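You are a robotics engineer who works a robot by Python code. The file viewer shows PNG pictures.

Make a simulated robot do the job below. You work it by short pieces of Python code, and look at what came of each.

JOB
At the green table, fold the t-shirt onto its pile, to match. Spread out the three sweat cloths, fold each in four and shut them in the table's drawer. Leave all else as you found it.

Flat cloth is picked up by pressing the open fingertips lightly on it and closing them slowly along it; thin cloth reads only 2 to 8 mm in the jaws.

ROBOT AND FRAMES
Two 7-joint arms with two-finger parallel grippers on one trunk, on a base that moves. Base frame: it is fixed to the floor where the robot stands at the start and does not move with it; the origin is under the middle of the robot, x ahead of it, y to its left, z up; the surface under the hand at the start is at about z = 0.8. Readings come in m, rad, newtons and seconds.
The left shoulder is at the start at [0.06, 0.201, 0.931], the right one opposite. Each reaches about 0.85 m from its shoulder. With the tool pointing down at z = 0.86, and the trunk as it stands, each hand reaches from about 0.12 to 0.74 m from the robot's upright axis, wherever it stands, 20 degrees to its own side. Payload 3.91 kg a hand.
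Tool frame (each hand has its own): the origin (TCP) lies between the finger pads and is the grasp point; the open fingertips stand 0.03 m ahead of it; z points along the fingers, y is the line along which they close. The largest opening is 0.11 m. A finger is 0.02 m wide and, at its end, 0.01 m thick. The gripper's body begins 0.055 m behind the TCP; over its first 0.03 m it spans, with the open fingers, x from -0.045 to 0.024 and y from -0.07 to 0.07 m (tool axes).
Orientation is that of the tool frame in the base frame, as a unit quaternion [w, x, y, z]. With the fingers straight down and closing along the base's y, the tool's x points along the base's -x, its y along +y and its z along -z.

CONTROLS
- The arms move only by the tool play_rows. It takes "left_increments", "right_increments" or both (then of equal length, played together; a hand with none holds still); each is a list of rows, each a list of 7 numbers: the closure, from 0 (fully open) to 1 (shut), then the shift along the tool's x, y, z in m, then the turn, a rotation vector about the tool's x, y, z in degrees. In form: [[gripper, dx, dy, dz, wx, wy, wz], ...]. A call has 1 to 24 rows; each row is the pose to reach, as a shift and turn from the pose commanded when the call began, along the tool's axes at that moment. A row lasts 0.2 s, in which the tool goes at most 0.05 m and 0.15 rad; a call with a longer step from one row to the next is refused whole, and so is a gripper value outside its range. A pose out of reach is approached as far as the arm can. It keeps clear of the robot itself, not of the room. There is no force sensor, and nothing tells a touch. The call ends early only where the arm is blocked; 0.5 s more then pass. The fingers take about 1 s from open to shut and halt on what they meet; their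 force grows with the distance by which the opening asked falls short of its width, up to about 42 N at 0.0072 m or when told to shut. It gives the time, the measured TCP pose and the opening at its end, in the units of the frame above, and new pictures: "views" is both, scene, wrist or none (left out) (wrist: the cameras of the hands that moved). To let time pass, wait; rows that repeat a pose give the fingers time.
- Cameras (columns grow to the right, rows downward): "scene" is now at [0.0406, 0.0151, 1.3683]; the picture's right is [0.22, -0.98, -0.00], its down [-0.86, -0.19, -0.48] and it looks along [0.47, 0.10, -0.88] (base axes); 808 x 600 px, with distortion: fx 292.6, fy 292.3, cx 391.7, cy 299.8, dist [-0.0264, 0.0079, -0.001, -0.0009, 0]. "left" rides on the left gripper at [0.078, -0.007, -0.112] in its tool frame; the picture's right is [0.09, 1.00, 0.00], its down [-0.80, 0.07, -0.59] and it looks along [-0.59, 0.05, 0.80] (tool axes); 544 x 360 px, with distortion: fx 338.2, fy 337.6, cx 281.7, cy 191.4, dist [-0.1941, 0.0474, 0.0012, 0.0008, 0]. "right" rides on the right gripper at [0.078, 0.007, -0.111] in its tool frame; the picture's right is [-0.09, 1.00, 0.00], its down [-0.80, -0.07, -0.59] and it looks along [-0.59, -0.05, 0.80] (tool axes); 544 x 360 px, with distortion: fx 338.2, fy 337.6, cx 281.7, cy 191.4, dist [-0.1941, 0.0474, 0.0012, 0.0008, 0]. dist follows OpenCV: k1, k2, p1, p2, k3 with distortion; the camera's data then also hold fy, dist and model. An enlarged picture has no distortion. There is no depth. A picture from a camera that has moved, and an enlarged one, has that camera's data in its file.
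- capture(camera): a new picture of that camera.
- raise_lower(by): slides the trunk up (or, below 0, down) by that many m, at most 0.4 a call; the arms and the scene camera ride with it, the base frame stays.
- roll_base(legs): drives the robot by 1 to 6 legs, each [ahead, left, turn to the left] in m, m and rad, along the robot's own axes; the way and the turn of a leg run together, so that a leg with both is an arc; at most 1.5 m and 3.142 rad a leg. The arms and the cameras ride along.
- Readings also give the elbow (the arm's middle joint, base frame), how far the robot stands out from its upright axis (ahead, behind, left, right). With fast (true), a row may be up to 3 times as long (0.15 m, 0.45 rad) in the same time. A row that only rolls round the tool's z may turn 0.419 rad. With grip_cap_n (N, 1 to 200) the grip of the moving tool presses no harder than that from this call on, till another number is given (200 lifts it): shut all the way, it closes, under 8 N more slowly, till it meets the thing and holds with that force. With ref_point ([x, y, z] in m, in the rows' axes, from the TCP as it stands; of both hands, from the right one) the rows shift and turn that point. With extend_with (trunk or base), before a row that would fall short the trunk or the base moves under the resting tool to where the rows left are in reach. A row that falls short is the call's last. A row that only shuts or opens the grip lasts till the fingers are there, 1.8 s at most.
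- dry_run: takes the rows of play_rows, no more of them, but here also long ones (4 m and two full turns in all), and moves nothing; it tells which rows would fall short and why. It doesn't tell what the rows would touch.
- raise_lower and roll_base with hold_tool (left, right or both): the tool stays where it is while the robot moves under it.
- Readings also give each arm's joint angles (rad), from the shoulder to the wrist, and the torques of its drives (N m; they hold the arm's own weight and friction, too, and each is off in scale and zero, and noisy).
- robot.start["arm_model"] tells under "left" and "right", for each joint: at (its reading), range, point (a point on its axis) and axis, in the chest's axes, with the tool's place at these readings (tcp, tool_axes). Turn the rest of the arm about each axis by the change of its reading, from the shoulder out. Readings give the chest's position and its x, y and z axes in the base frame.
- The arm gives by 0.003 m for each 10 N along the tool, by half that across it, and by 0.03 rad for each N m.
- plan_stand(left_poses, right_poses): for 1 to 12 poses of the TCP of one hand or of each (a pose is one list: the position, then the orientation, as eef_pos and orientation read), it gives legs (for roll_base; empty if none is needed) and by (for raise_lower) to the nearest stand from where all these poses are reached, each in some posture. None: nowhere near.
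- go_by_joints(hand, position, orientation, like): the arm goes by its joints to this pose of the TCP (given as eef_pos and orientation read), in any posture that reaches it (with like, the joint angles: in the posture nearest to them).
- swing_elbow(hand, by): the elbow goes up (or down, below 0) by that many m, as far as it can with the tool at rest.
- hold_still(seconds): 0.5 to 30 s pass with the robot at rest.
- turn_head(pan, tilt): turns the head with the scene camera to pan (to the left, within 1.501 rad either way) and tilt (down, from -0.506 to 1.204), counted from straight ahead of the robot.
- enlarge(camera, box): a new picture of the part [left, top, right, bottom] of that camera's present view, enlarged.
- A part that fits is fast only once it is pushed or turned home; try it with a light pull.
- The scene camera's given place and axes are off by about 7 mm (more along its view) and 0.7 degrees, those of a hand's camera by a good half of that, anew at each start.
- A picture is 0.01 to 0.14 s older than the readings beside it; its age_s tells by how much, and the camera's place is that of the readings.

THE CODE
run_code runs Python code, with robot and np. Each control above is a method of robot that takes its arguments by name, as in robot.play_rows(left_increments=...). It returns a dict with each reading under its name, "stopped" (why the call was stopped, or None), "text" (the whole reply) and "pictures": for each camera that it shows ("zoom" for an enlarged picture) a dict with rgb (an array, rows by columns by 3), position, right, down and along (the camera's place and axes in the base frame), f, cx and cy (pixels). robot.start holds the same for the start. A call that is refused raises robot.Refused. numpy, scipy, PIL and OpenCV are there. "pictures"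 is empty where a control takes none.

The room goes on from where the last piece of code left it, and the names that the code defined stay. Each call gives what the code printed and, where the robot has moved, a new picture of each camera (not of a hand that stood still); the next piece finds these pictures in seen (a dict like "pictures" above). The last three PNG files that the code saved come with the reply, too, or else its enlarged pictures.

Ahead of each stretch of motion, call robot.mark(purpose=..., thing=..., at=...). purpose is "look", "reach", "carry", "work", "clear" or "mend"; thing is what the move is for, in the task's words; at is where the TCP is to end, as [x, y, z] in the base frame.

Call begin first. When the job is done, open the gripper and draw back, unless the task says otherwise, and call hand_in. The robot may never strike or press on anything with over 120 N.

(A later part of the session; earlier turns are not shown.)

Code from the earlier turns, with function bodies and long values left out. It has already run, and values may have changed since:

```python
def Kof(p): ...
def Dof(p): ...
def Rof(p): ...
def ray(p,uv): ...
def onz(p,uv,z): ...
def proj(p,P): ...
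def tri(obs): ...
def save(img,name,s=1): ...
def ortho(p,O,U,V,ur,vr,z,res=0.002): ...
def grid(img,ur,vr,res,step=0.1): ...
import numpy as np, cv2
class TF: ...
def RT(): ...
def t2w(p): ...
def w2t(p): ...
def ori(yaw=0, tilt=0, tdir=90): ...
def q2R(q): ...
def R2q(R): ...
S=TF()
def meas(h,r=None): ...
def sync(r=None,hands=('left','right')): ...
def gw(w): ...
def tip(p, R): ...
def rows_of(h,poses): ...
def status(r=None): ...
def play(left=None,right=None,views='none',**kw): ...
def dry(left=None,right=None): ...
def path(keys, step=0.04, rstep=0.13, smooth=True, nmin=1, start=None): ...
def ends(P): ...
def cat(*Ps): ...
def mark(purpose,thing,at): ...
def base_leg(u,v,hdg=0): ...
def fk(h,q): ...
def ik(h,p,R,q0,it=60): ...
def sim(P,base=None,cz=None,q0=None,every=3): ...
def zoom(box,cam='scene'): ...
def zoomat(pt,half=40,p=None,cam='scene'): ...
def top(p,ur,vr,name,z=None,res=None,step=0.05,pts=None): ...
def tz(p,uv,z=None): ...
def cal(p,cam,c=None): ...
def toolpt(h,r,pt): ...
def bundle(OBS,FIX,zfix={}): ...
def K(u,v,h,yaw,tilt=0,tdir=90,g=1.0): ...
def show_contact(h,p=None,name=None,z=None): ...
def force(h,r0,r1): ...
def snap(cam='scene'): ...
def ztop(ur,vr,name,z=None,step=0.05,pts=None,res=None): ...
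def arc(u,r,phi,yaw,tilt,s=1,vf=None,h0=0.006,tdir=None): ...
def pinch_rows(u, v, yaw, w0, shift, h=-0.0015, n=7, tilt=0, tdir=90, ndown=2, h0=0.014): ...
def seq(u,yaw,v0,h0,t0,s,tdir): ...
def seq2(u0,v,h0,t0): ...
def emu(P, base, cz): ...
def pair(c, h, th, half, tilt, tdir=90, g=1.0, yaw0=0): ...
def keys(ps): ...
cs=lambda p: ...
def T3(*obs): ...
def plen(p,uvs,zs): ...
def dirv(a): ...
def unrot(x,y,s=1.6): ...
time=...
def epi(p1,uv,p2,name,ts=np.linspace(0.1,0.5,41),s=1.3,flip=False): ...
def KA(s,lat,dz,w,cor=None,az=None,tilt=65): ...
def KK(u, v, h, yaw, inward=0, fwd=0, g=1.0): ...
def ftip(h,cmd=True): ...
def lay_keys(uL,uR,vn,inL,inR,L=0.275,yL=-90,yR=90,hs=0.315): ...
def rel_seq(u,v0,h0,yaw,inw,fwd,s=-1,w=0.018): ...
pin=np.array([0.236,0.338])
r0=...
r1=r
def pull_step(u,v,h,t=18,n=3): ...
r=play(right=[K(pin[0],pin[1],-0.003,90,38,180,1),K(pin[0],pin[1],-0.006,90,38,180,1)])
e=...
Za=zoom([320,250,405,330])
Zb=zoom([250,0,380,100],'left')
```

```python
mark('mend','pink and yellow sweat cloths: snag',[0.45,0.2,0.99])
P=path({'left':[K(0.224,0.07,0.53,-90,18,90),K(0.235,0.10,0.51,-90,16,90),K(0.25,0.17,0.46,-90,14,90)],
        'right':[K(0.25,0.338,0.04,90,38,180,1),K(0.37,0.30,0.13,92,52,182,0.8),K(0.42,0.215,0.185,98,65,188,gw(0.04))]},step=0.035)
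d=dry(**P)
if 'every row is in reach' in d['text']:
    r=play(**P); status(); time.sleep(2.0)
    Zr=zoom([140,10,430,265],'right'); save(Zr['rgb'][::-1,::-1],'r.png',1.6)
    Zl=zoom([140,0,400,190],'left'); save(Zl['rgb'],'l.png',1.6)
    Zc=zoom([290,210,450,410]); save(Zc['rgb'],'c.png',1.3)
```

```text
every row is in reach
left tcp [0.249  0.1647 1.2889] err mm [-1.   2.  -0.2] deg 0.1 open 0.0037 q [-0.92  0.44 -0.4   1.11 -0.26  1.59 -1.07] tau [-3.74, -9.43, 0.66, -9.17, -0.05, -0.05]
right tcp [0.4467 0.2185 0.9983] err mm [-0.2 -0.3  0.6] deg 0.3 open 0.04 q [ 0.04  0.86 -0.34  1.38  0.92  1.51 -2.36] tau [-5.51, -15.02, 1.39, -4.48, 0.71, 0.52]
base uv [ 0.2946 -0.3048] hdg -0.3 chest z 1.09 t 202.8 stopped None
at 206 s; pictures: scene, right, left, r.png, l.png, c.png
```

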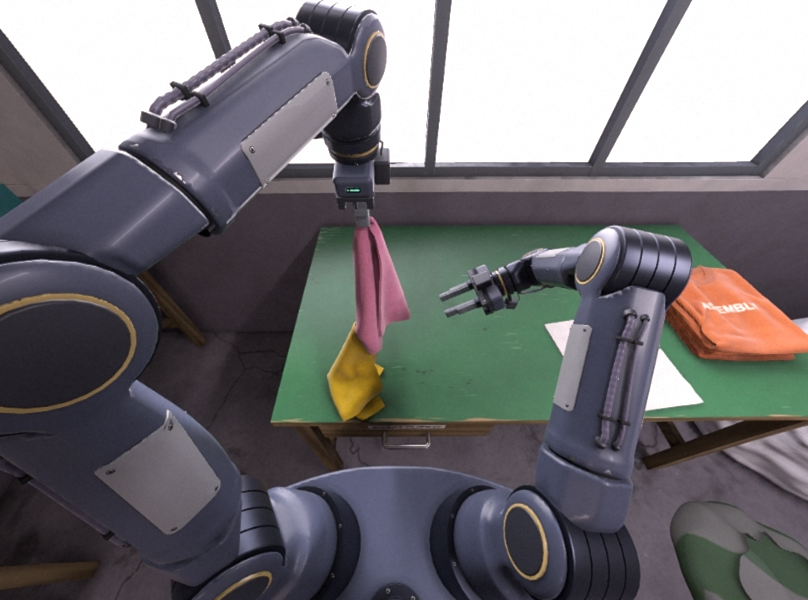

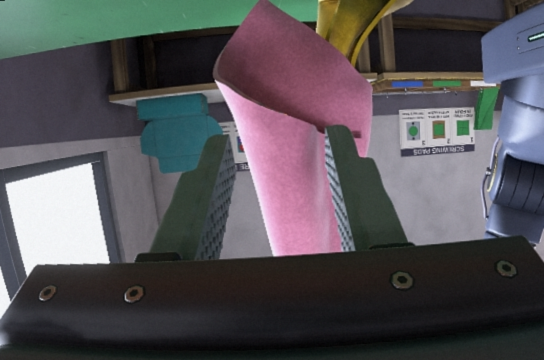

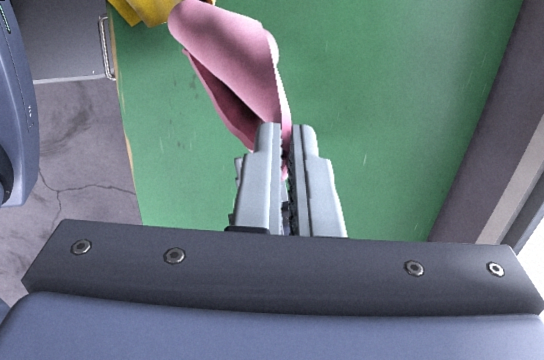

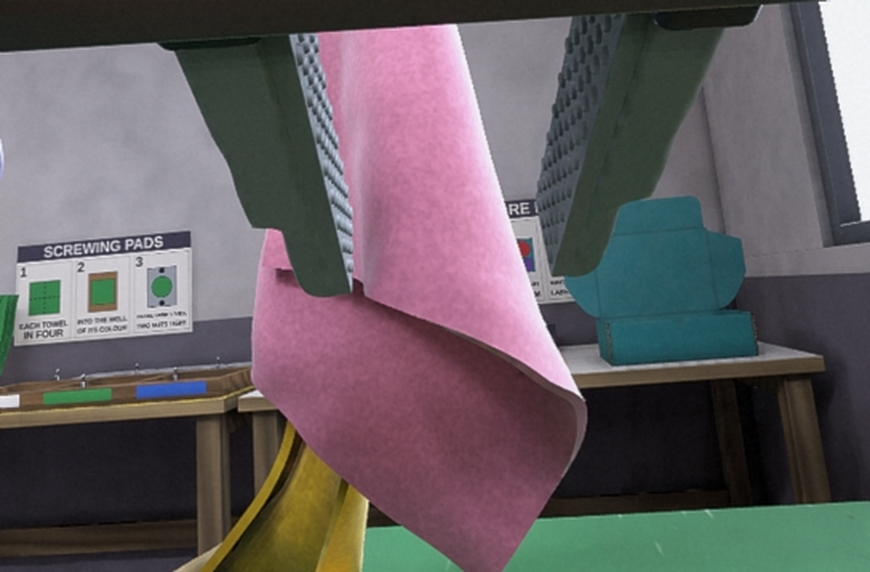

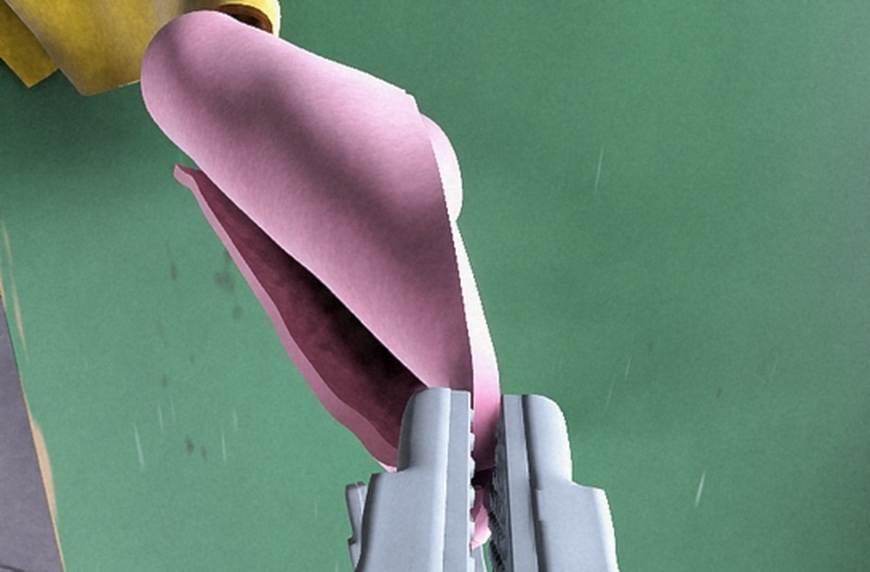

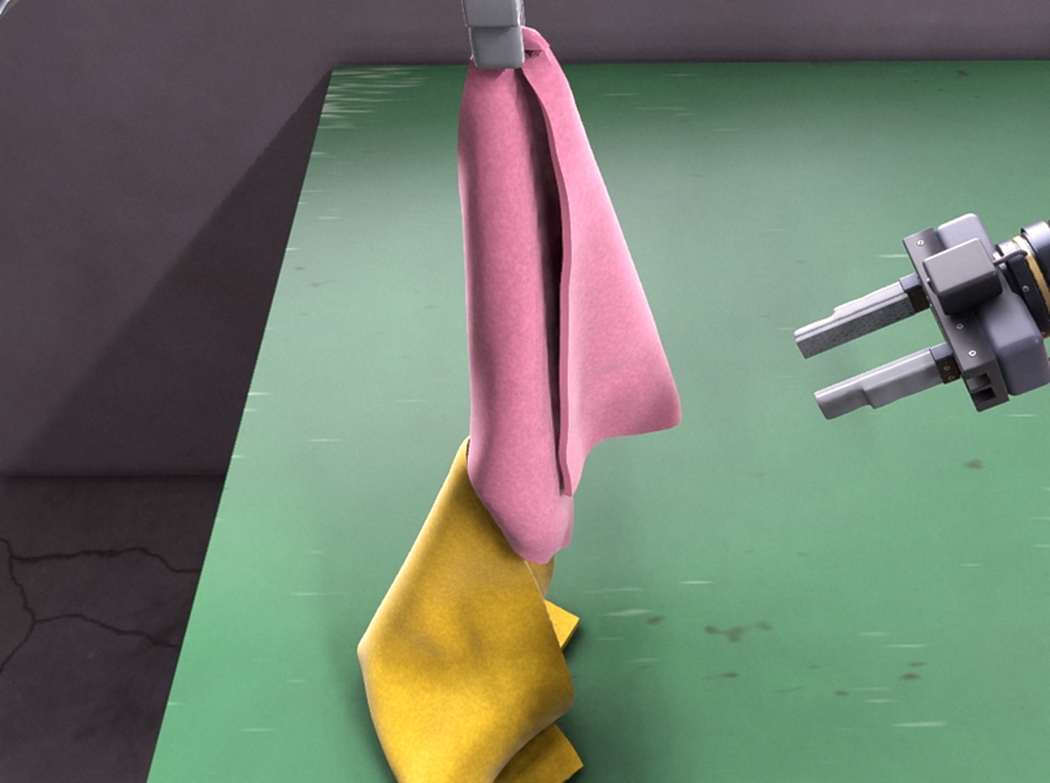

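```python
mark('mend','yellow sweat cloth: lay it out beside the pink one',[0.28,0.12,1.26])
P=path({'left':[KK(0.15,0.15,0.59,-55,0,32),KK(0.05,0.135,0.675,-10,0,45),KK(0.06,0.13,0.65,0,0,42),KK(0.165,0.128,0.545,0,0,28),KK(0.285,0.125,0.43,0,0,14)],
        'right':[K(0.43,0.20,0.183,94,65,184,gw(0.04)),K(0.45,0.17,0.18,86,65,176,gw(0.04)),K(0.452,0.165,0.18,85,65,175,gw(0.04)),K(0.46,0.14,0.176,79,65,169,gw(0.04)),K(0.465,0.115,0.172,74,65,164,gw(0.04))]},step=0.032,rstep=0.13)
print(len(P['left'])); sim(P,every=8); d=dry(**P)
if 'every row is in reach' in d['text']:
    r=play(**P); status(); time.sleep(2.0)
    Zr=zoom([140,10,430,265],'right'); save(Zr['rgb'][::-1,::-1],'r.png',1.6)
    Zc=zoom([270,220,470,420]); save(Zc['rgb'],'c.png',1.3)
```

```text
23
left 0 [0.232 0.157 1.315] [-0.93  0.41 -0.43  1.07 -0.27  1.6  -1.  ] elbow [ 0.09 -0.17  1.42] 
left 8 [0.08  0.122 1.474] [-1.06  0.13 -0.58  0.85 -0.48  1.66 -0.32] elbow [ 0.01 -0.23  1.42] 
left 16 [0.146 0.113 1.389] [-1.17  0.11 -0.56  1.17 -0.5   1.59  0.44] elbow [ 0.01 -0.23  1.42] 
left 22 [0.285 0.118 1.259] [-1.11  0.42 -0.51  1.29 -0.22  1.48  0.62] elbow [ 0.11 -0.18  1.42] 
right 0 [0.448 0.217 0.997] [ 0.05  0.88 -0.34  1.35  0.93  1.52 -2.35] elbow [0.58 0.01 1.29] 
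right 8 [0.469 0.183 0.994] [ 0.08  0.76 -0.37  1.58  0.98  1.41 -2.44] elbow [ 0.6  -0.02  1.31] 
right 16 [0.486 0.139 0.989] [ 0.12  0.63 -0.41  1.84  1.05  1.29 -2.55] elbow [ 0.61 -0.05  1.34] 
right 22 [0.491 0.108 0.985] [ 0.16  0.56 -0.43  2.    1.12  1.21 -2.65] elbow [ 0.62 -0.07  1.35] 
every row is in reach
left tcp [0.2841 0.1184 1.2597] err mm [-0.9  0.6  0.6] deg 0.4 open 0.0036 q [-1.11  0.39 -0.48  1.32 -0.25  1.48  0.65] tau [-2.83, -7.89, 0.57, -9.56, 0.02, 0.0]
right tcp [0.4908 0.1074 0.9849] err mm [-0.3 -0.1  0.2] deg 0.4 open 0.04 q [ 0.16  0.54 -0.44  2.03  1.11  1.21 -2.66] tau [-3.53, -10.79, 1.04, -2.1, 0.5, 0.82]
base uv [ 0.2946 -0.3048] hdg -0.3 chest z 1.09 t 211.6 stopped None
at 214 s; pictures: scene, right, left, r.png, c.png
```

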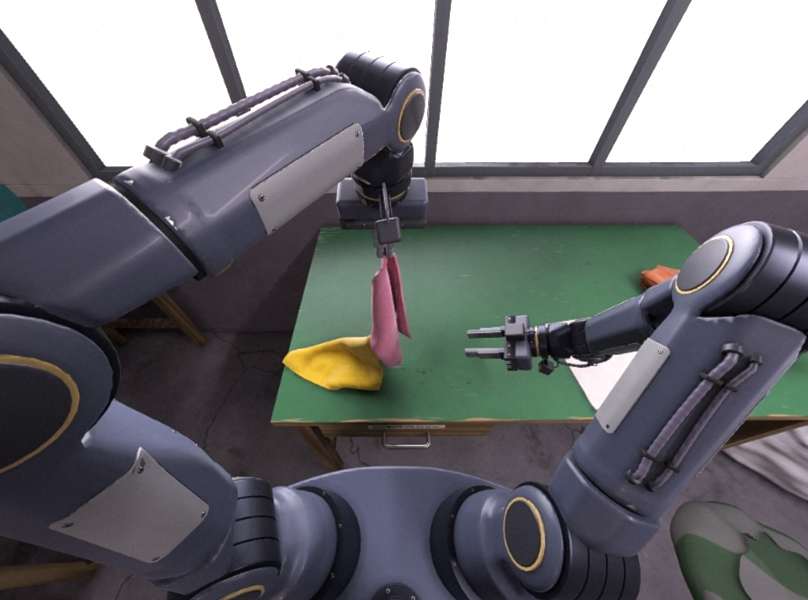

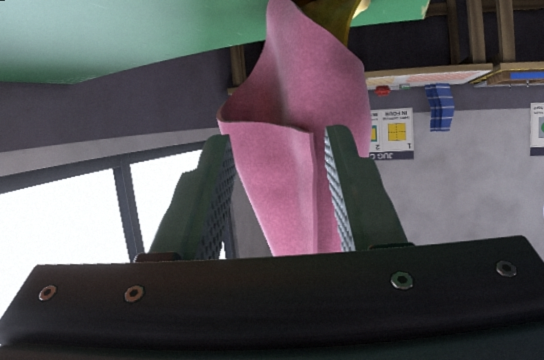

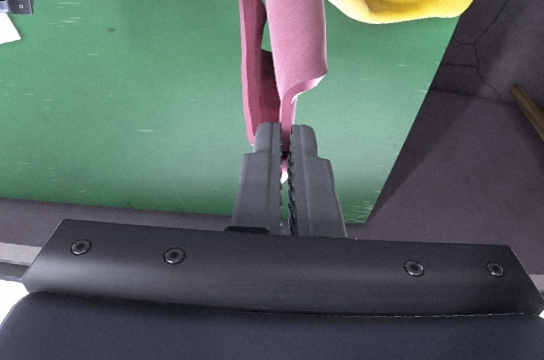

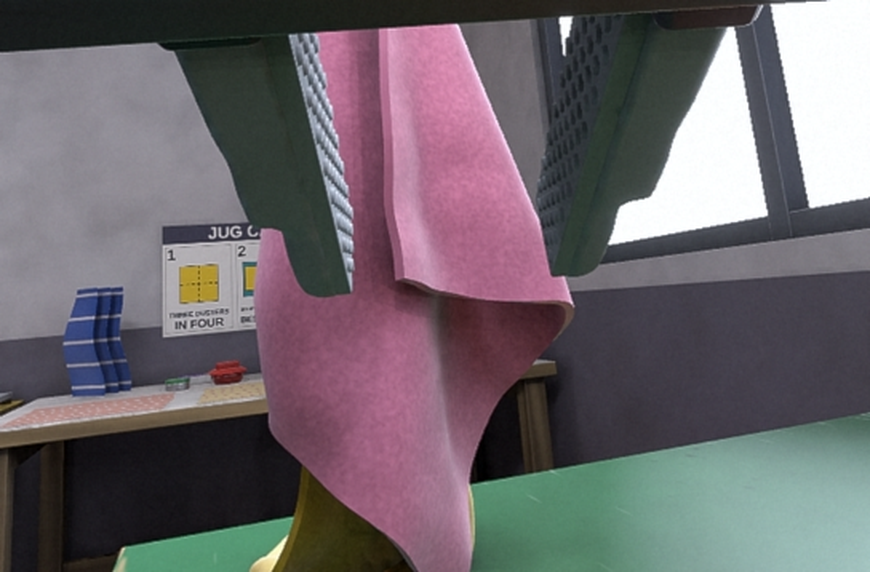

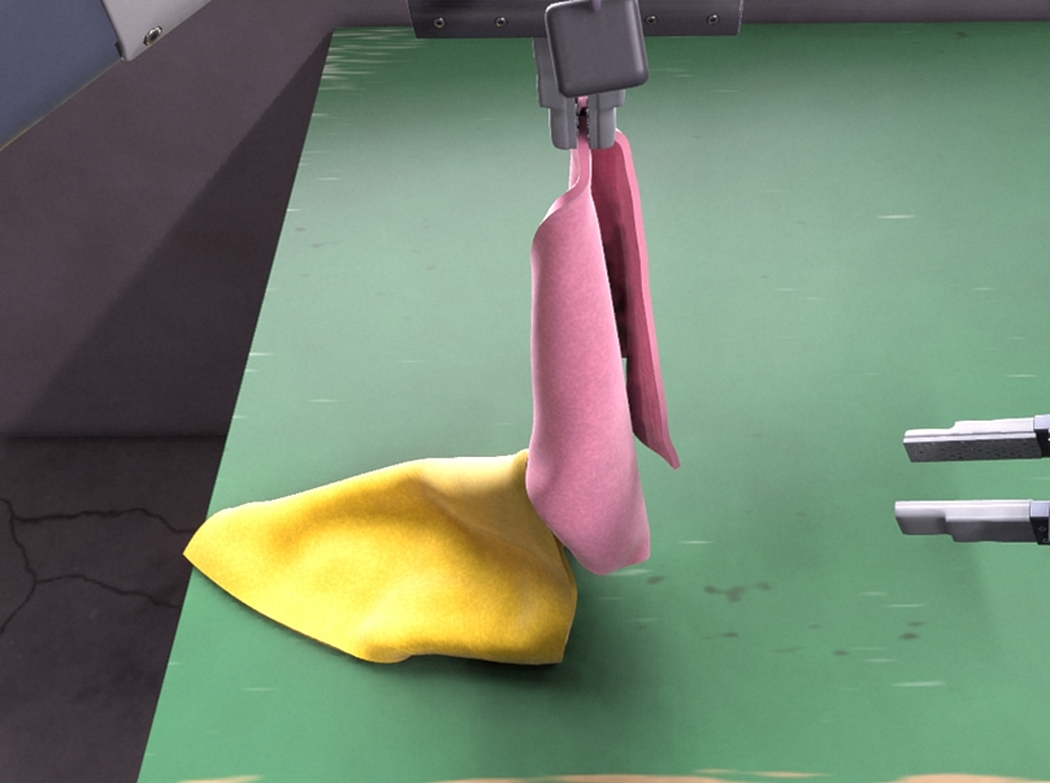

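```python
Zr=zoom([140,10,430,265],'right'); Zc=zoom([270,220,470,420])
zr=cal(Zr,'right'); zc=cs(Zc)
cor,e=T3((zr,unrot(400,280)),(zc,(677/1.3,467/1.3))); print('corner',cor,e)
print('edge up',*T3((zr,unrot(386,150)),(zc,(652/1.3,345/1.3))))
print('bottom kink',*T3((zr,unrot(445,294)),(zc,(636/1.3,433/1.3))))
print('fold',*T3((zr,unrot(572,303)),(zc,(626/1.3,358/1.3))))
print('front fold',*T3((zr,unrot(272,432)),(zc,(600/1.3,573/1.3))))
epi(zr,unrot(400,280),zc,'c.png')
Zl=zoom([200,0,360,170],'left'); save(Zl['rgb'],'l.png',1.5)
```

```text
corner [0.3342 0.1346 0.9664] [5.  4.1]
edge up [0.3134 0.1517 1.0356] [18.7 18.6]
bottom kink [0.3101 0.1621 0.9602] [2.6 2.3]
fold [0.3048 0.2275 0.9513] [1.4 1.2]
front fold [0.2869 0.0898 0.9107] [1.8 1.5]
at 216 s; pictures: c.png, l.png
```

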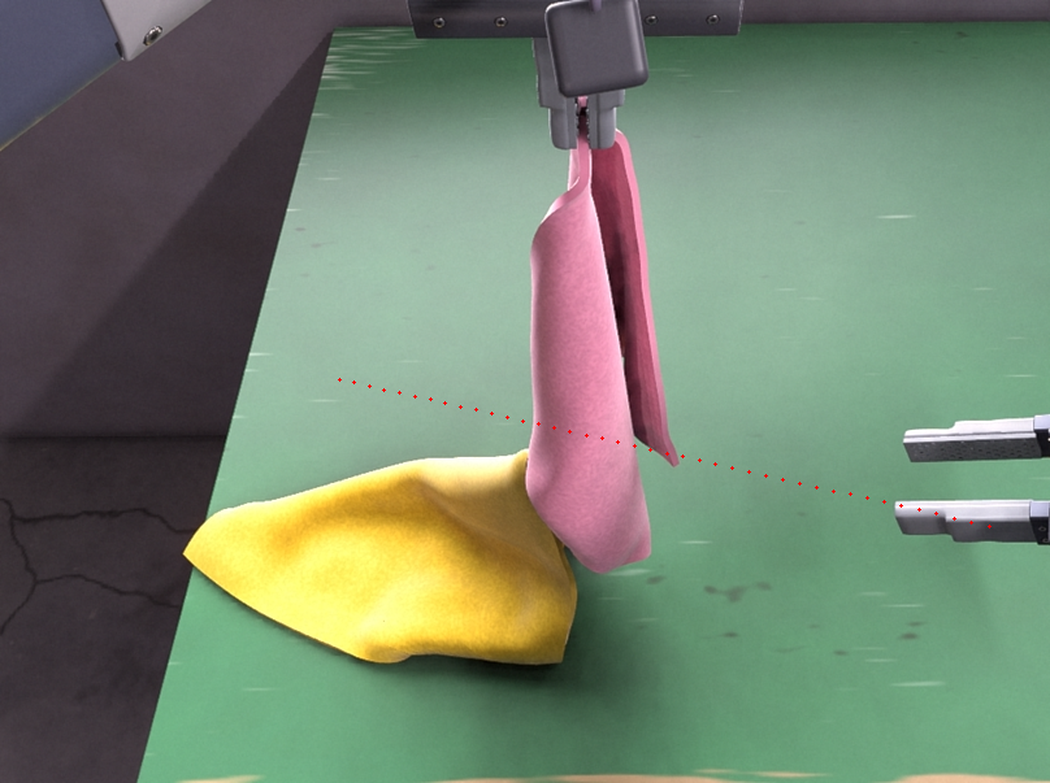

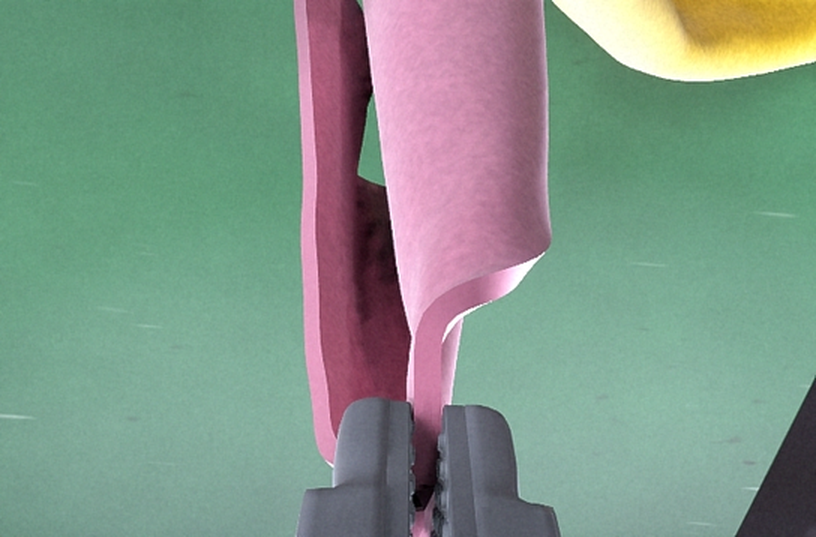

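```python
az=-40
A=path({'right':[KA(0.04,0.0,0.018,0.028,cor,az),KA(-0.026,-0.002,0.013,0.028,cor,az)]},step=0.02,rstep=0.12)
g0=KA(-0.029,-0.002,0.013,0,cor,az)
def KS(u,v,h,yaw,lean_u,lean_v,g=1.0): return KK(u,v,h,yaw,lean_u,lean_v,g)
B=path({'left':[KK(0.31,0.11,0.385,0,-6,17),KK(0.355,0.095,0.335,0,-13,20),KK(0.40,0.087,0.30,0,-18,22)],
        'right':[K(0.37,0.20,0.19,92,45,180),KK(0.39,0.28,0.24,140,-27,-2),KK(0.40,0.338,0.30,180,-18,4)]},step=0.03,rstep=0.13,start={'left':(S.cmd['left'][0],S.cmd['left'][1],1.0),'right':g0})
def gaps(P): return np.round([np.linalg.norm(a[0]+a[1].apply([0,0,.03])-b[0]-b[1].apply([0,0,.03])) for a,b in zip(P['left'],P['right'])],3)
print(gaps(B))
full=cat({'left':[(S.cmd['left'][0],S.cmd['left'][1],1.0)]*len(A['right']),'right':A['right']},B)
sim(full,every=5); d=dry(**full)
if 'every row is in reach' in d['text']:
    mark('reach','pink sweat cloth: second corner',[0.335,0.135,0.99])
    r=play(**A); status()
    Zr=zoom([170,10,430,265],'right'); save(Zr['rgb'][::-1,::-1],'r.png',1.6)
    Zc=zoom([340,280,500,400]); save(Zc['rgb'],'c.png',1.3)
```

```text
[0.249 0.244 0.239 0.234 0.229 0.224 0.219 0.215 0.211 0.208 0.207 0.208 0.211 0.214 0.219 0.226 0.233 0.242 0.251]
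left 0 [0.285 0.118 1.259] [-1.09  0.42 -0.48  1.29 -0.24  1.49  0.63] elbow [ 0.1  -0.18  1.42] 
left 5 [0.285 0.118 1.259] [-1.09  0.42 -0.48  1.29 -0.24  1.49  0.63] elbow [ 0.1  -0.18  1.42] 
left 10 [0.292 0.112 1.245] [-1.12  0.43 -0.48  1.34 -0.27  1.45  0.68] elbow [ 0.11 -0.19  1.42] 
left 15 [0.318 0.099 1.208] [-1.2   0.49 -0.48  1.44 -0.33  1.37  0.81] elbow [ 0.13 -0.19  1.42] 
left 20 [0.354 0.087 1.17 ] [-1.27  0.61 -0.48  1.46 -0.37  1.33  0.94] elbow [ 0.17 -0.19  1.41] 
left 25 [0.393 0.079 1.138] [-1.31  0.75 -0.47  1.42 -0.37  1.34  1.04] elbow [ 0.22 -0.19  1.4 ] 
left 27 [0.409 0.076 1.126] [-1.32  0.82 -0.47  1.38 -0.37  1.35  1.08] elbow [ 0.24 -0.19  1.39] 
right 0 [0.473 0.101 0.988] [ 0.13  0.51 -0.42  2.1   1.2   1.13 -2.68] elbow [ 0.62 -0.08  1.36] 
right 5 [0.376 0.093 0.997] [-0.51  0.57 -0.69  2.45  2.07  1.02 -2.94] elbow [ 0.51 -0.09  1.39] 
right 10 [0.357 0.154 0.995] [-0.48  0.63 -0.63  2.11  1.68  0.9  -2.62] elbow [ 0.5  -0.07  1.38] 
right 15 [0.393 0.209 1.015] [-0.44  0.78 -0.71  1.54  0.94  1.25 -2.28] elbow [ 0.48 -0.03  1.35] 
right 20 [0.402 0.269 1.057] [-0.44  0.87 -0.7   1.15  0.7   1.39 -2.56] elbow [ 0.47 -0.02  1.33] 
right 25 [0.408 0.319 1.106] [-0.37  0.93 -0.59  0.79  0.47  1.5  -2.95] elbow [0.47 0.   1.32] 
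right 27 [0.409 0.336 1.128] [-0.14  0.92  0.12  0.64 -0.15  1.53 -2.95] elbow [0.53 0.02 1.3 ] 
left hand would fall short: row 18, 19 (row 18: the arm would meet the other arm; short by 0.004 m and 0.0 rad; another posture of the arm reaches the last pose; with extend_with the robot looks for a place from which the rows are in reach)
at 216 s; pictures: scene
```

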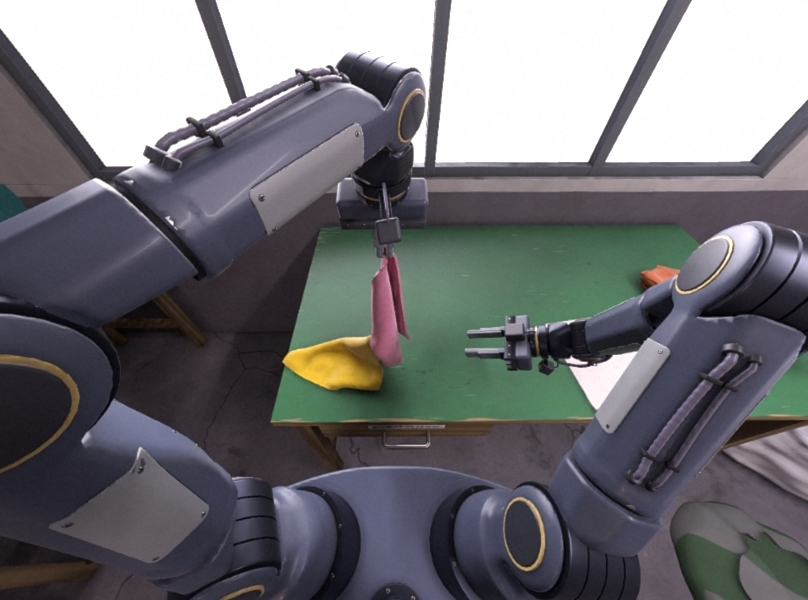

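```python
az=-30
A=path({'right':[KA(0.04,0.003,0.018,0.028,cor,az),KA(-0.026,0.002,0.013,0.028,cor,az)]},step=0.02,rstep=0.12)
g0=KA(-0.029,0.002,0.013,0,cor,az)
l0=(S.cmd['left'][0],S.cmd['left'][1],1.0)
vN,vF=0.087,0.338
B=path({'left':[KK(0.31,0.11,0.385,0,-6,17),KK(0.355,0.095,0.335,0,-13,20),KK(0.40,vN,0.30,0,-18,22)],
        'right':[K(0.37,0.20,0.19,95,45,180),KK(0.39,0.28,0.24,135,-30,-2),KK(0.40,vF,0.30,165,-22,4)]},step=0.03,rstep=0.13,start={'left':l0,'right':g0})
prof=[(0.425,0.272,22),(0.56,0.15,26),(0.675,0.042,28),(0.70,0.016,28)]
C=path({'left':[KK(u,vN,h,0,-t,18) for u,h,t in prof],'right':[KK(u,vF,h,165,-t,0) for u,h,t in prof]},step=0.028,start=ends(B))
b1=(0.52,-0.262,0)
A2={'left':[l0]*len(A['right']),'right':A['right']}
q=sim(A2,every=0); sim(cat(B,C),base=b1,q0=q,every=6)
d=dry(**cat({h:x[::3] for h,x in A2.items()},emu(cat(B,C),b1,1.09)))
```

```text
left 0 [0.289 0.115 1.251] [-1.03 -0.1  -0.61  1.62 -0.49  1.51  0.38] elbow [ 0.18 -0.22  1.4 ] 
left 6 [0.325 0.097 1.2  ] [-1.08 -0.1  -0.51  1.87 -0.64  1.39  0.66] elbow [ 0.17 -0.22  1.4 ] 
left 12 [0.378 0.081 1.149] [-1.14  0.04 -0.43  2.03 -0.71  1.29  0.97] elbow [ 0.21 -0.2   1.41] 
left 18 [0.469 0.079 1.068] [-1.17  0.48 -0.37  1.98 -0.62  1.17  1.2 ] elbow [ 0.35 -0.14  1.42] 
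left 24 [0.593 0.079 0.957] [-1.2   1.   -0.27  1.69 -0.51  1.09  1.39] elbow [ 0.5  -0.1   1.35] 
left 30 [0.714 0.079 0.841] [-1.2   1.49 -0.2   1.14 -0.43  1.21  1.45] elbow [ 0.61 -0.08  1.22] 
right 0 [0.348 0.148 0.993] [-0.78  0.85 -0.2   2.02  2.46  0.58 -2.94] elbow [ 0.63 -0.03  1.36] 
right 6 [0.396 0.221 1.022] [-0.62  0.85 -0.27  1.49  0.77  0.84 -1.92] elbow [0.66 0.   1.35] 
right 12 [0.408 0.303 1.087] [-0.63  0.99 -0.32  0.92  0.4   1.23 -2.23] elbow [0.63 0.02 1.32] 
right 18 [0.468 0.338 1.069] [-0.5   1.02 -0.3   0.84  0.31  1.3  -2.62] elbow [0.65 0.05 1.3 ] 
right 24 [0.593 0.338 0.958] [-0.2   0.97 -0.2   1.15  0.31  1.05 -2.95] elbow [0.74 0.07 1.29] 
right 30 [0.714 0.338 0.842] [ 0.38  1.13  0.36  1.11 -0.23  0.97 -2.95] elbow [0.88 0.08 1.19] 
every row is in reach
at 216 s; pictures: scene
```

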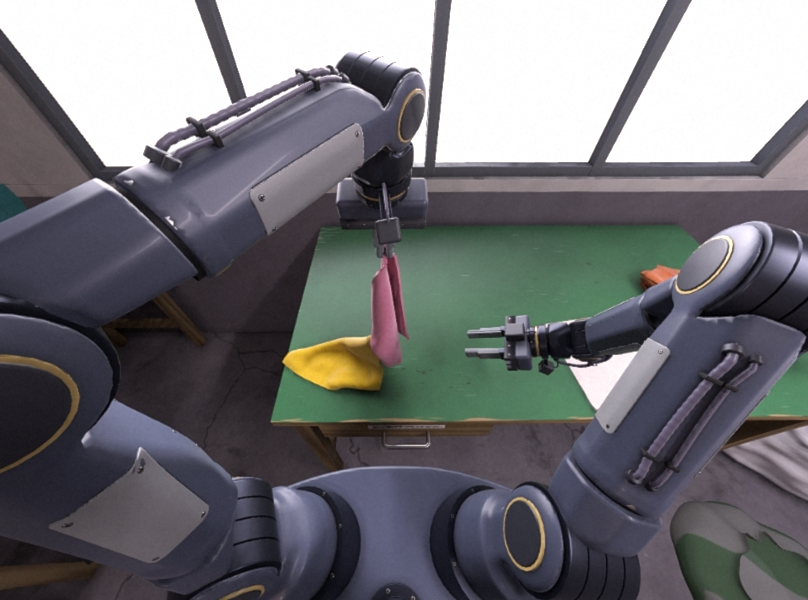

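```python
mark('reach','pink sweat cloth: second corner',[0.335,0.135,0.99])
r=play(**A); status()
Zr=zoom([170,10,430,265],'right'); save(Zr['rgb'][::-1,::-1],'r.png',1.6)
Zc=zoom([340,280,500,400]); save(Zc['rgb'],'c.png',1.3)
```

```text
left tcp [0.2838 0.1184 1.2597] err mm [-1.2  0.6  0.6] deg 0.3 open 0.0036 q [-1.11  0.39 -0.48  1.32 -0.25  1.48  0.65] tau [-3.0, -8.58, 0.3, -9.17, -0.06, -0.08]
right tcp [0.3355 0.1354 0.992 ] err mm [-0.8 -0.3 -0.1] deg 0.3 open 0.0284 q [-0.15  0.58 -0.18  2.25  1.91  0.77 -2.92] tau [-4.09, -10.31, 1.8, -1.78, 0.23, 1.03]
base uv [ 0.2946 -0.3048] hdg -0.3 chest z 1.09 t 218.0 stopped None
at 219 s; pictures: scene, right, r.png, c.png
```

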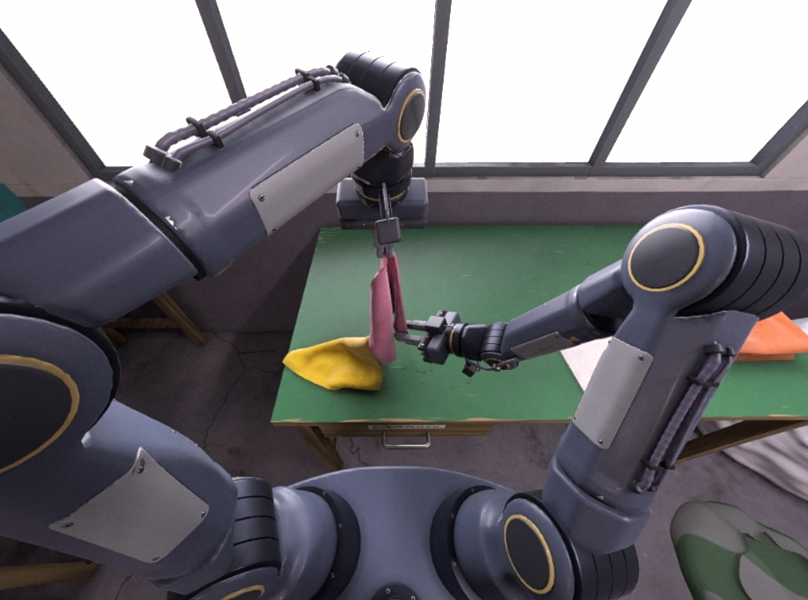

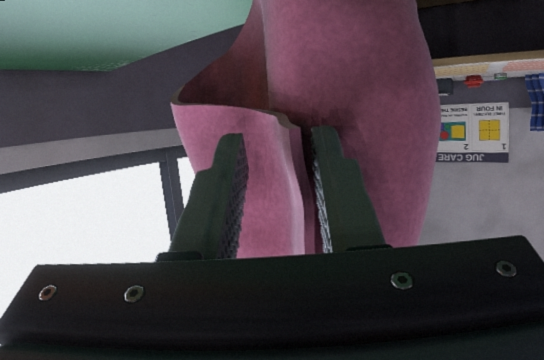

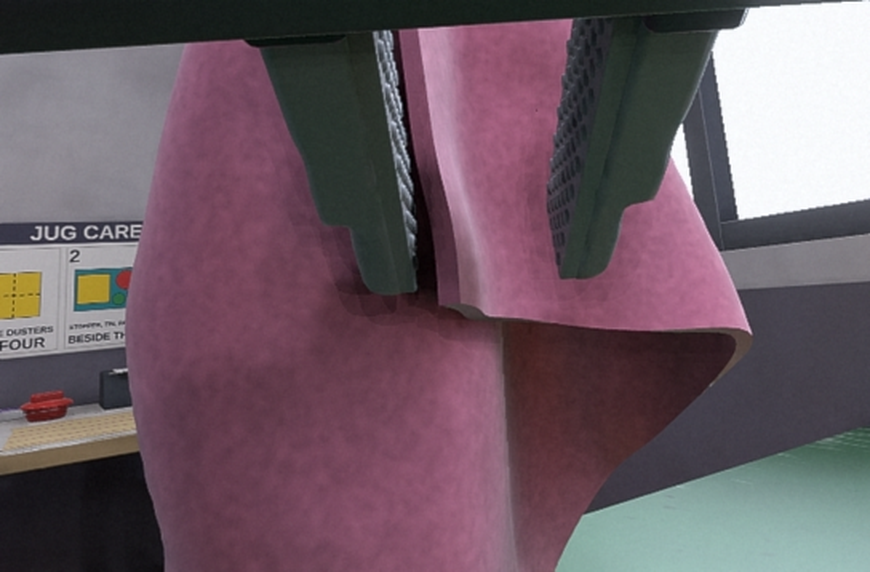

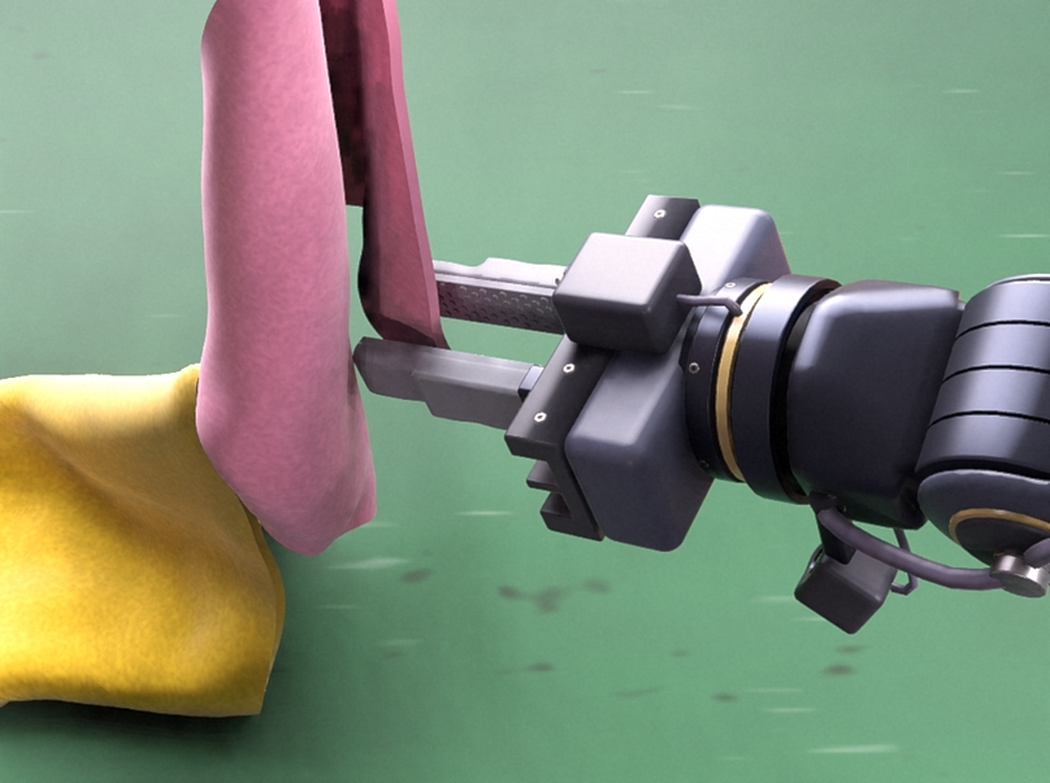

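```python
r=play(right=[KA(-0.029,0.002,0.012,0.014,cor,az),KA(-0.031,0.002,0.012,0,cor,az),KA(-0.031,0.002,0.012,0,cor,az)]); print(r['right_opening'])
if r['right_opening']>0.0015:
    mark('work','pink sweat cloth: spread it between the hands',[0.41,0.338,1.13])
    B1=path({'left':[KK(0.30,0.115,0.40,0,-3,16),KK(0.32,0.10,0.37,0,-8,18)],'right':[K(0.365,0.20,0.19,90,47,178),KK(0.385,0.265,0.225,125,-33,-2)]},step=0.03,rstep=0.13)
    print(gaps(B1)); d=dry(**B1)
    if 'every row is in reach' in d['text']:
        r=play(**B1); status()
        r=robot.roll_base(legs=[base_leg(0.52,-0.265,0)],hold_tool='both'); S.last=r; status(); sync(r)
        Zc=zoom([180,220,440,420])
```

```text
0.0028
[0.25  0.246 0.242 0.239 0.235 0.232 0.23  0.228 0.228 0.229]
every row is in reach
left tcp [0.3228 0.0917 1.1983] err mm [-1.3  0.9  0. ] deg 0.5 open 0.0036 q [-1.24  0.47 -0.47  1.5  -0.36  1.36  0.87] tau [-2.6, -9.2, -0.22, -9.34, -0.32, 0.13]
right tcp [0.4008 0.266  1.0505] err mm [-0.5  0.1  0.4] deg 0.1 open 0.0028 q [-0.28  0.76 -0.37  1.25  0.5   1.25 -2.35] tau [-5.32, -15.37, 1.36, -5.54, 0.6, -0.01]
base uv [ 0.2946 -0.3048] hdg -0.3 chest z 1.0901 t 225.7 stopped None
left tcp [0.3247 0.0915 1.1981] err mm [ 0.6  0.7 -0.2] deg 0.3 open 0.0036 q [-1.22 -0.16 -0.6   1.9  -0.68  1.43  0.71] tau [-1.42, 0.96, 1.96, -8.98, -0.32, -0.07]
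right tcp [0.4023 0.2654 1.0511] err mm [ 0.9 -0.5  1. ] deg 0.4 open 0.0028 q [-0.65  0.9  -0.31  1.23  0.55  1.02 -2.  ] tau [-5.16, -15.23, 1.13, -5.92, 0.47, -0.08]
base uv [ 0.5256 -0.2603] hdg 0.5 chest z 1.0901 t 231.1 stopped None
at 231 s; pictures: scene, right, left, 291_zoom.png
```

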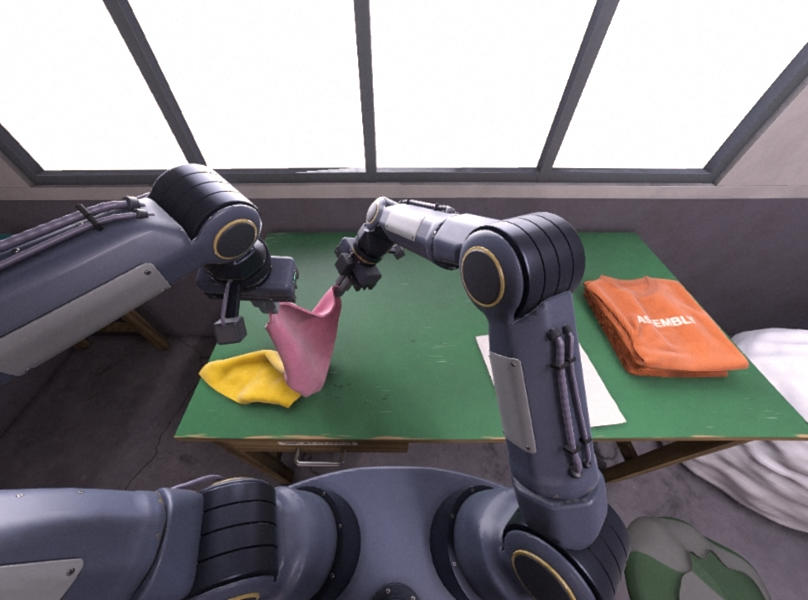

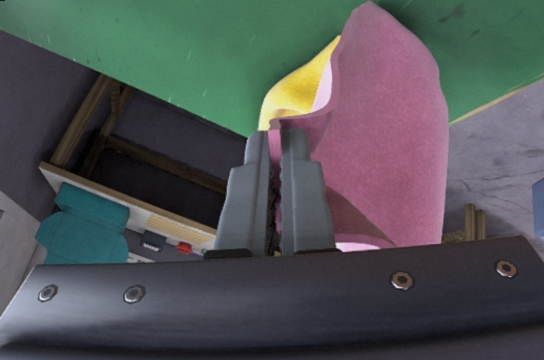

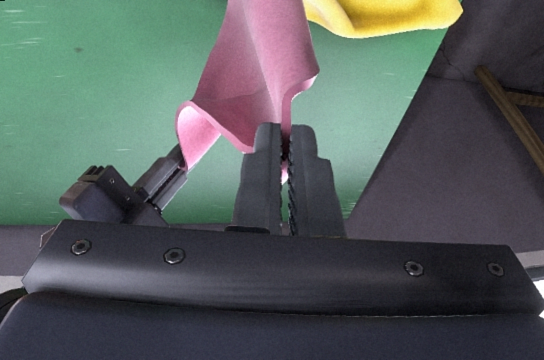

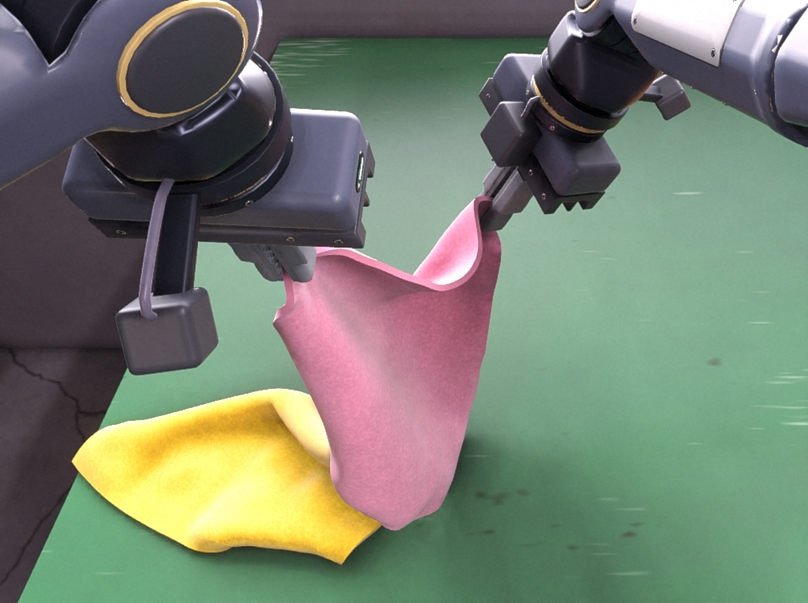

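```python
vN,vF=0.083,0.345
B2=path({'left':[KK(0.365,0.09,0.34,0,-13,20),KK(0.41,vN,0.315,0,-18,22)],'right':[KK(0.40,0.31,0.27,148,-27,0),KK(0.41,vF,0.315,165,-22,4)]},step=0.025,rstep=0.12)
print(gaps(B2)); d=dry(**B2)
if 'every row is in reach' in d['text']:
    r=play(**B2); status(); time.sleep(1)
    Zc=zoom([190,230,440,420])
```

```text
[0.227 0.227 0.23  0.234 0.241 0.25  0.262]
every row is in reach
left tcp [0.4214 0.0725 1.1416] err mm [2.1 0.2 0.1] deg 0.3 open 0.0036 q [-1.29  0.15 -0.47  2.02 -0.69  1.31  1.11] tau [-1.84, -2.82, 1.16, -8.45, -0.38, 0.53]
right tcp [0.4233 0.3433 1.1427] err mm [ 2.1  0.2 -0. ] deg 0.4 open 0.0028 q [-0.59  1.05 -0.28  0.59  0.25  1.44 -2.47] tau [-5.81, -18.02, 0.49, -6.59, 0.23, -0.49]
base uv [ 0.5255 -0.2603] hdg 0.5 chest z 1.0901 t 233.8 stopped None
at 235 s; pictures: scene, right, left, 295_zoom.png
```

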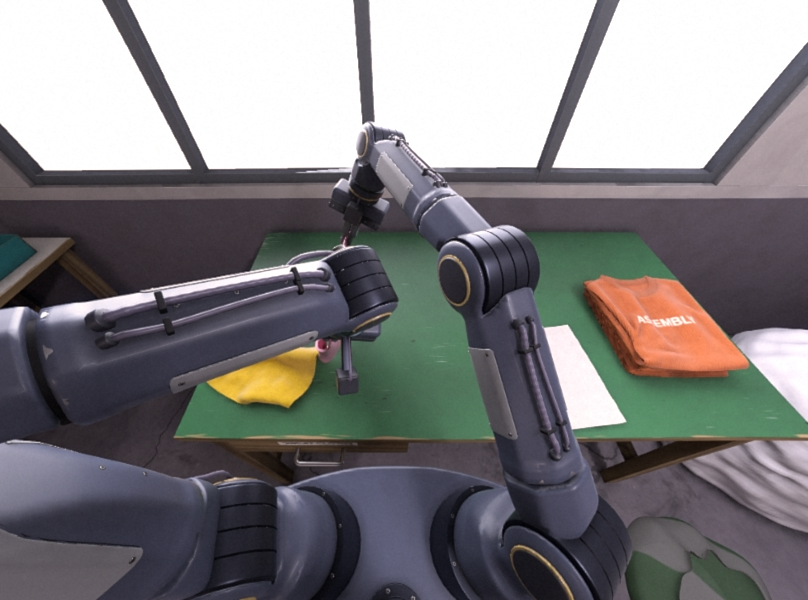

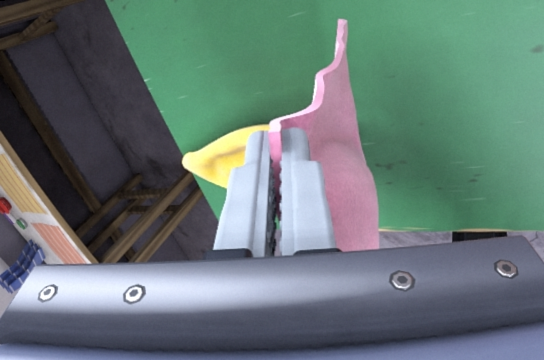

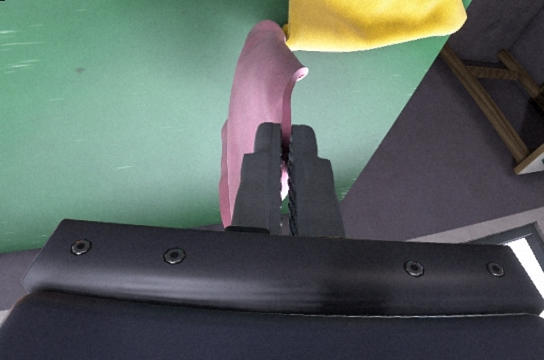

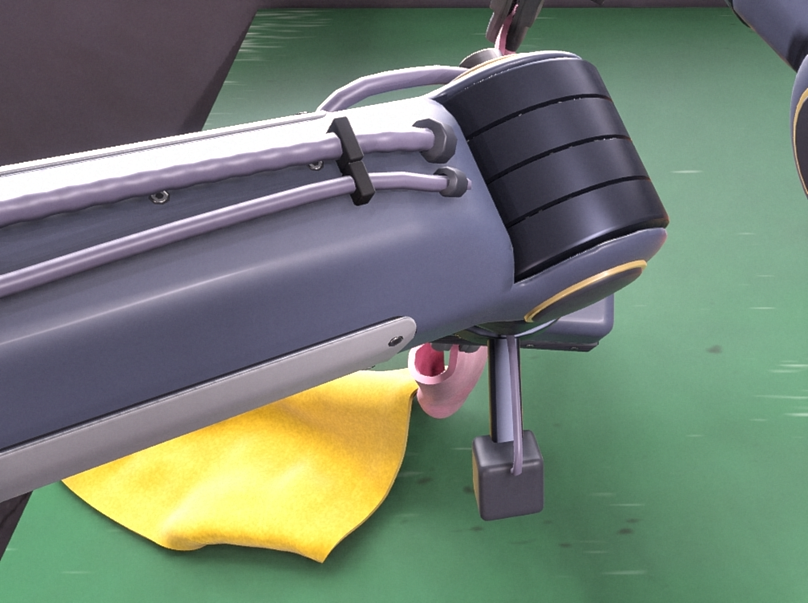

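```python
prof=[(0.425,0.285,22),(0.46,0.25,24),(0.57,0.145,26),(0.68,0.042,28),(0.705,0.016,28)]
C=path({'left':[KK(u,vN,h,0,-t,18) for u,h,t in prof],'right':[KK(u,vF,h,165,-t,0) for u,h,t in prof]},step=0.026)
d=dry(**C)
if 'every row is in reach' in d['text']:
    mark('work','pink sweat cloth: lay it out flat',[0.72,0.345,0.842])
    r=play(**C); status()
    Zc=ztop((0.0,0.8),(-0.03,0.45),'t.png')
```

```text
every row is in reach
left tcp [0.7225 0.0753 0.8401] err mm [ 3.5  0.5 -1.1] deg 0.1 open 0.0036 q [-1.23  1.49 -0.2   1.15 -0.42  1.22  1.46] tau [-3.29, -20.07, -0.44, -6.47, 0.03, 0.69]
right tcp [0.7208 0.345  0.8425] err mm [1.7 0.  0. ] deg 0.4 open 0.0028 q [ 0.4   1.13  0.42  1.11 -0.3   0.98 -2.92] tau [-6.49, -18.64, 5.16, -3.98, 0.45, -0.39]
base uv [ 0.5255 -0.2603] hdg 0.5 chest z 1.0899 t 239.5 stopped None
at 239 s; pictures: scene, right, left, t.png
```

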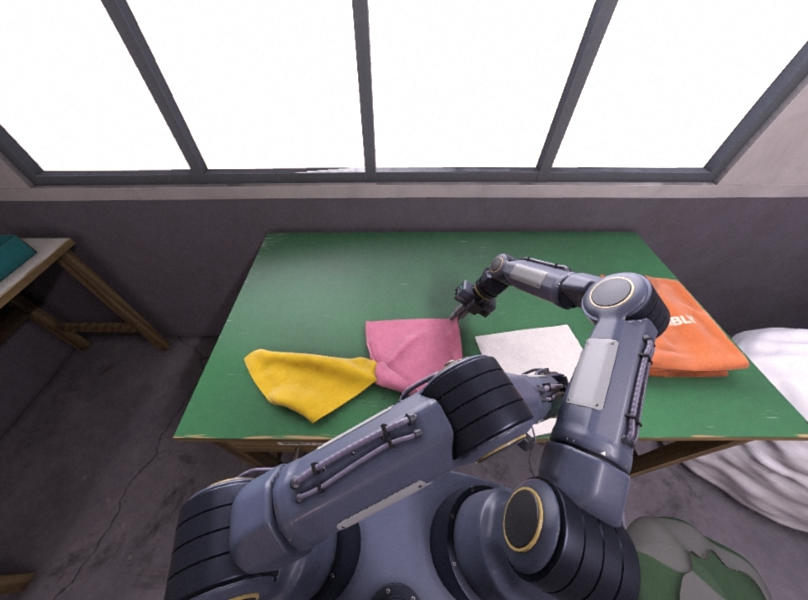

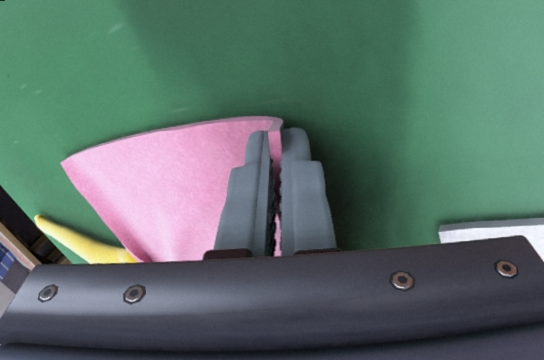

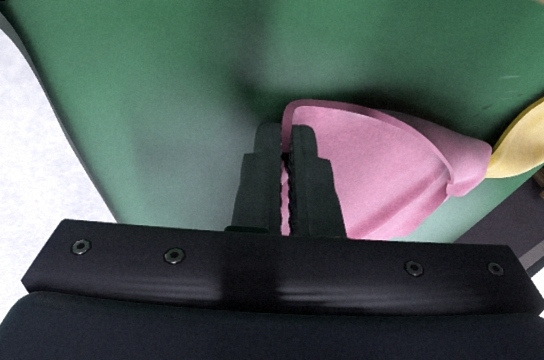

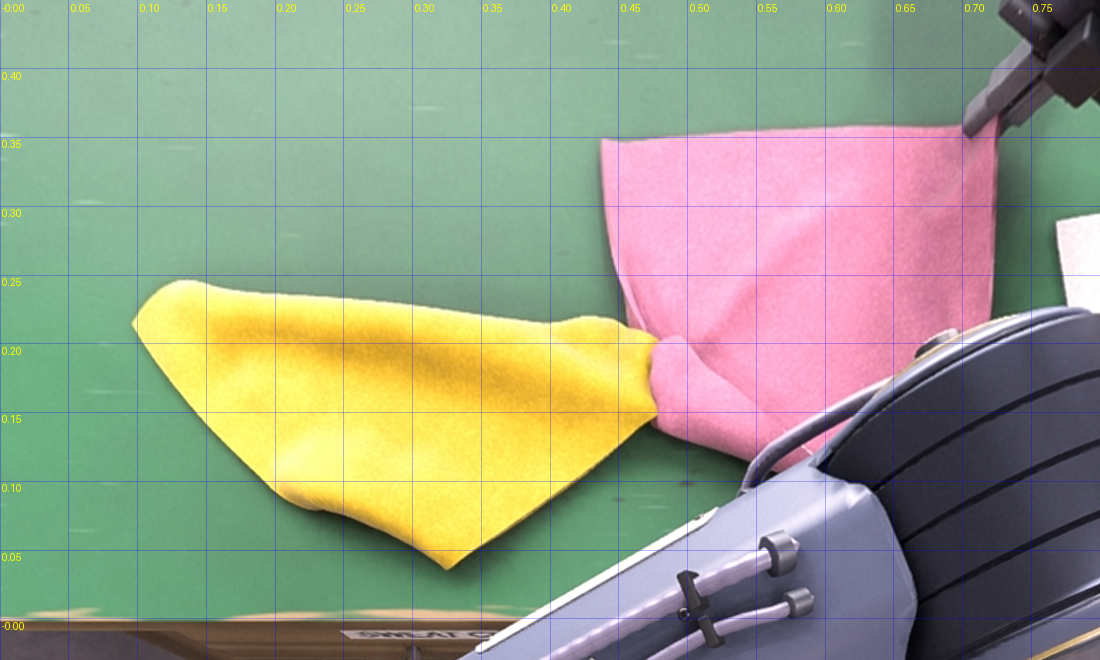

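```python
def lift_off(u,v,h,yaw,lu,lv,du,dv,w=0.03):
    return [KK(u+du*a,v+dv*a,h+dh,yaw,lu,lv,gw(ww)) for a,dh,ww in [(0.05,0.001,0.010),(0.15,0.003,0.022),(0.35,0.008,w),(0.7,0.022,w),(1.0,0.045,w)]]
A={'left':lift_off(0.705,vN,0.016,0,-28,18,0.02,0),'right':lift_off(0.705,vF,0.016,165,-28,0,0.02,0)}
B=path({'left':[KK(0.62,0.10,0.11,0,-12,8,gw(0.034)),KK(0.28,0.225,0.10,-10,0,0,gw(0.034))],'right':[KK(0.74,0.30,0.11,145,-20,0,gw(0.034)),KK(0.73,0.16,0.13,80,-15,0,gw(0.034))]},step=0.045,rstep=0.14,start=ends(A))
P=cat(A,B); d=dry(**P)
if 'every row is in reach' in d['text']:
    mark('clear','pink sweat cloth',[0.74,0.16,0.96])
    r=play(**P); status()
    Zc=ztop((0.0,0.8),(-0.03,0.45),'t.png')
    Zk=zoomat([0.48,0.16,0.81],45); save(Zk['rgb'],'k.png')
```

```text
every row is in reach
left tcp [0.2821 0.2245 0.9299] err mm [ 2.1 -0.5 -0.1] deg 0.2 open 0.0336 q [ 0.19  0.64  0.18  1.71 -0.6   0.88  0.19] tau [-5.22, -15.6, 2.53, -6.1, -0.01, 0.08]
right tcp [0.739  0.1609 0.9589] err mm [ 1.2  0.9 -0.1] deg 0.1 open 0.0338 q [ 0.13  0.43  0.03  1.93 -0.14  0.78 -1.4 ] tau [-3.41, -9.82, 3.17, -3.96, 0.23, 0.04]
base uv [ 0.5255 -0.2603] hdg 0.5 chest z 1.0901 t 243.8 stopped None
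at 244 s; pictures: scene, right, left, t.png, k.png
```

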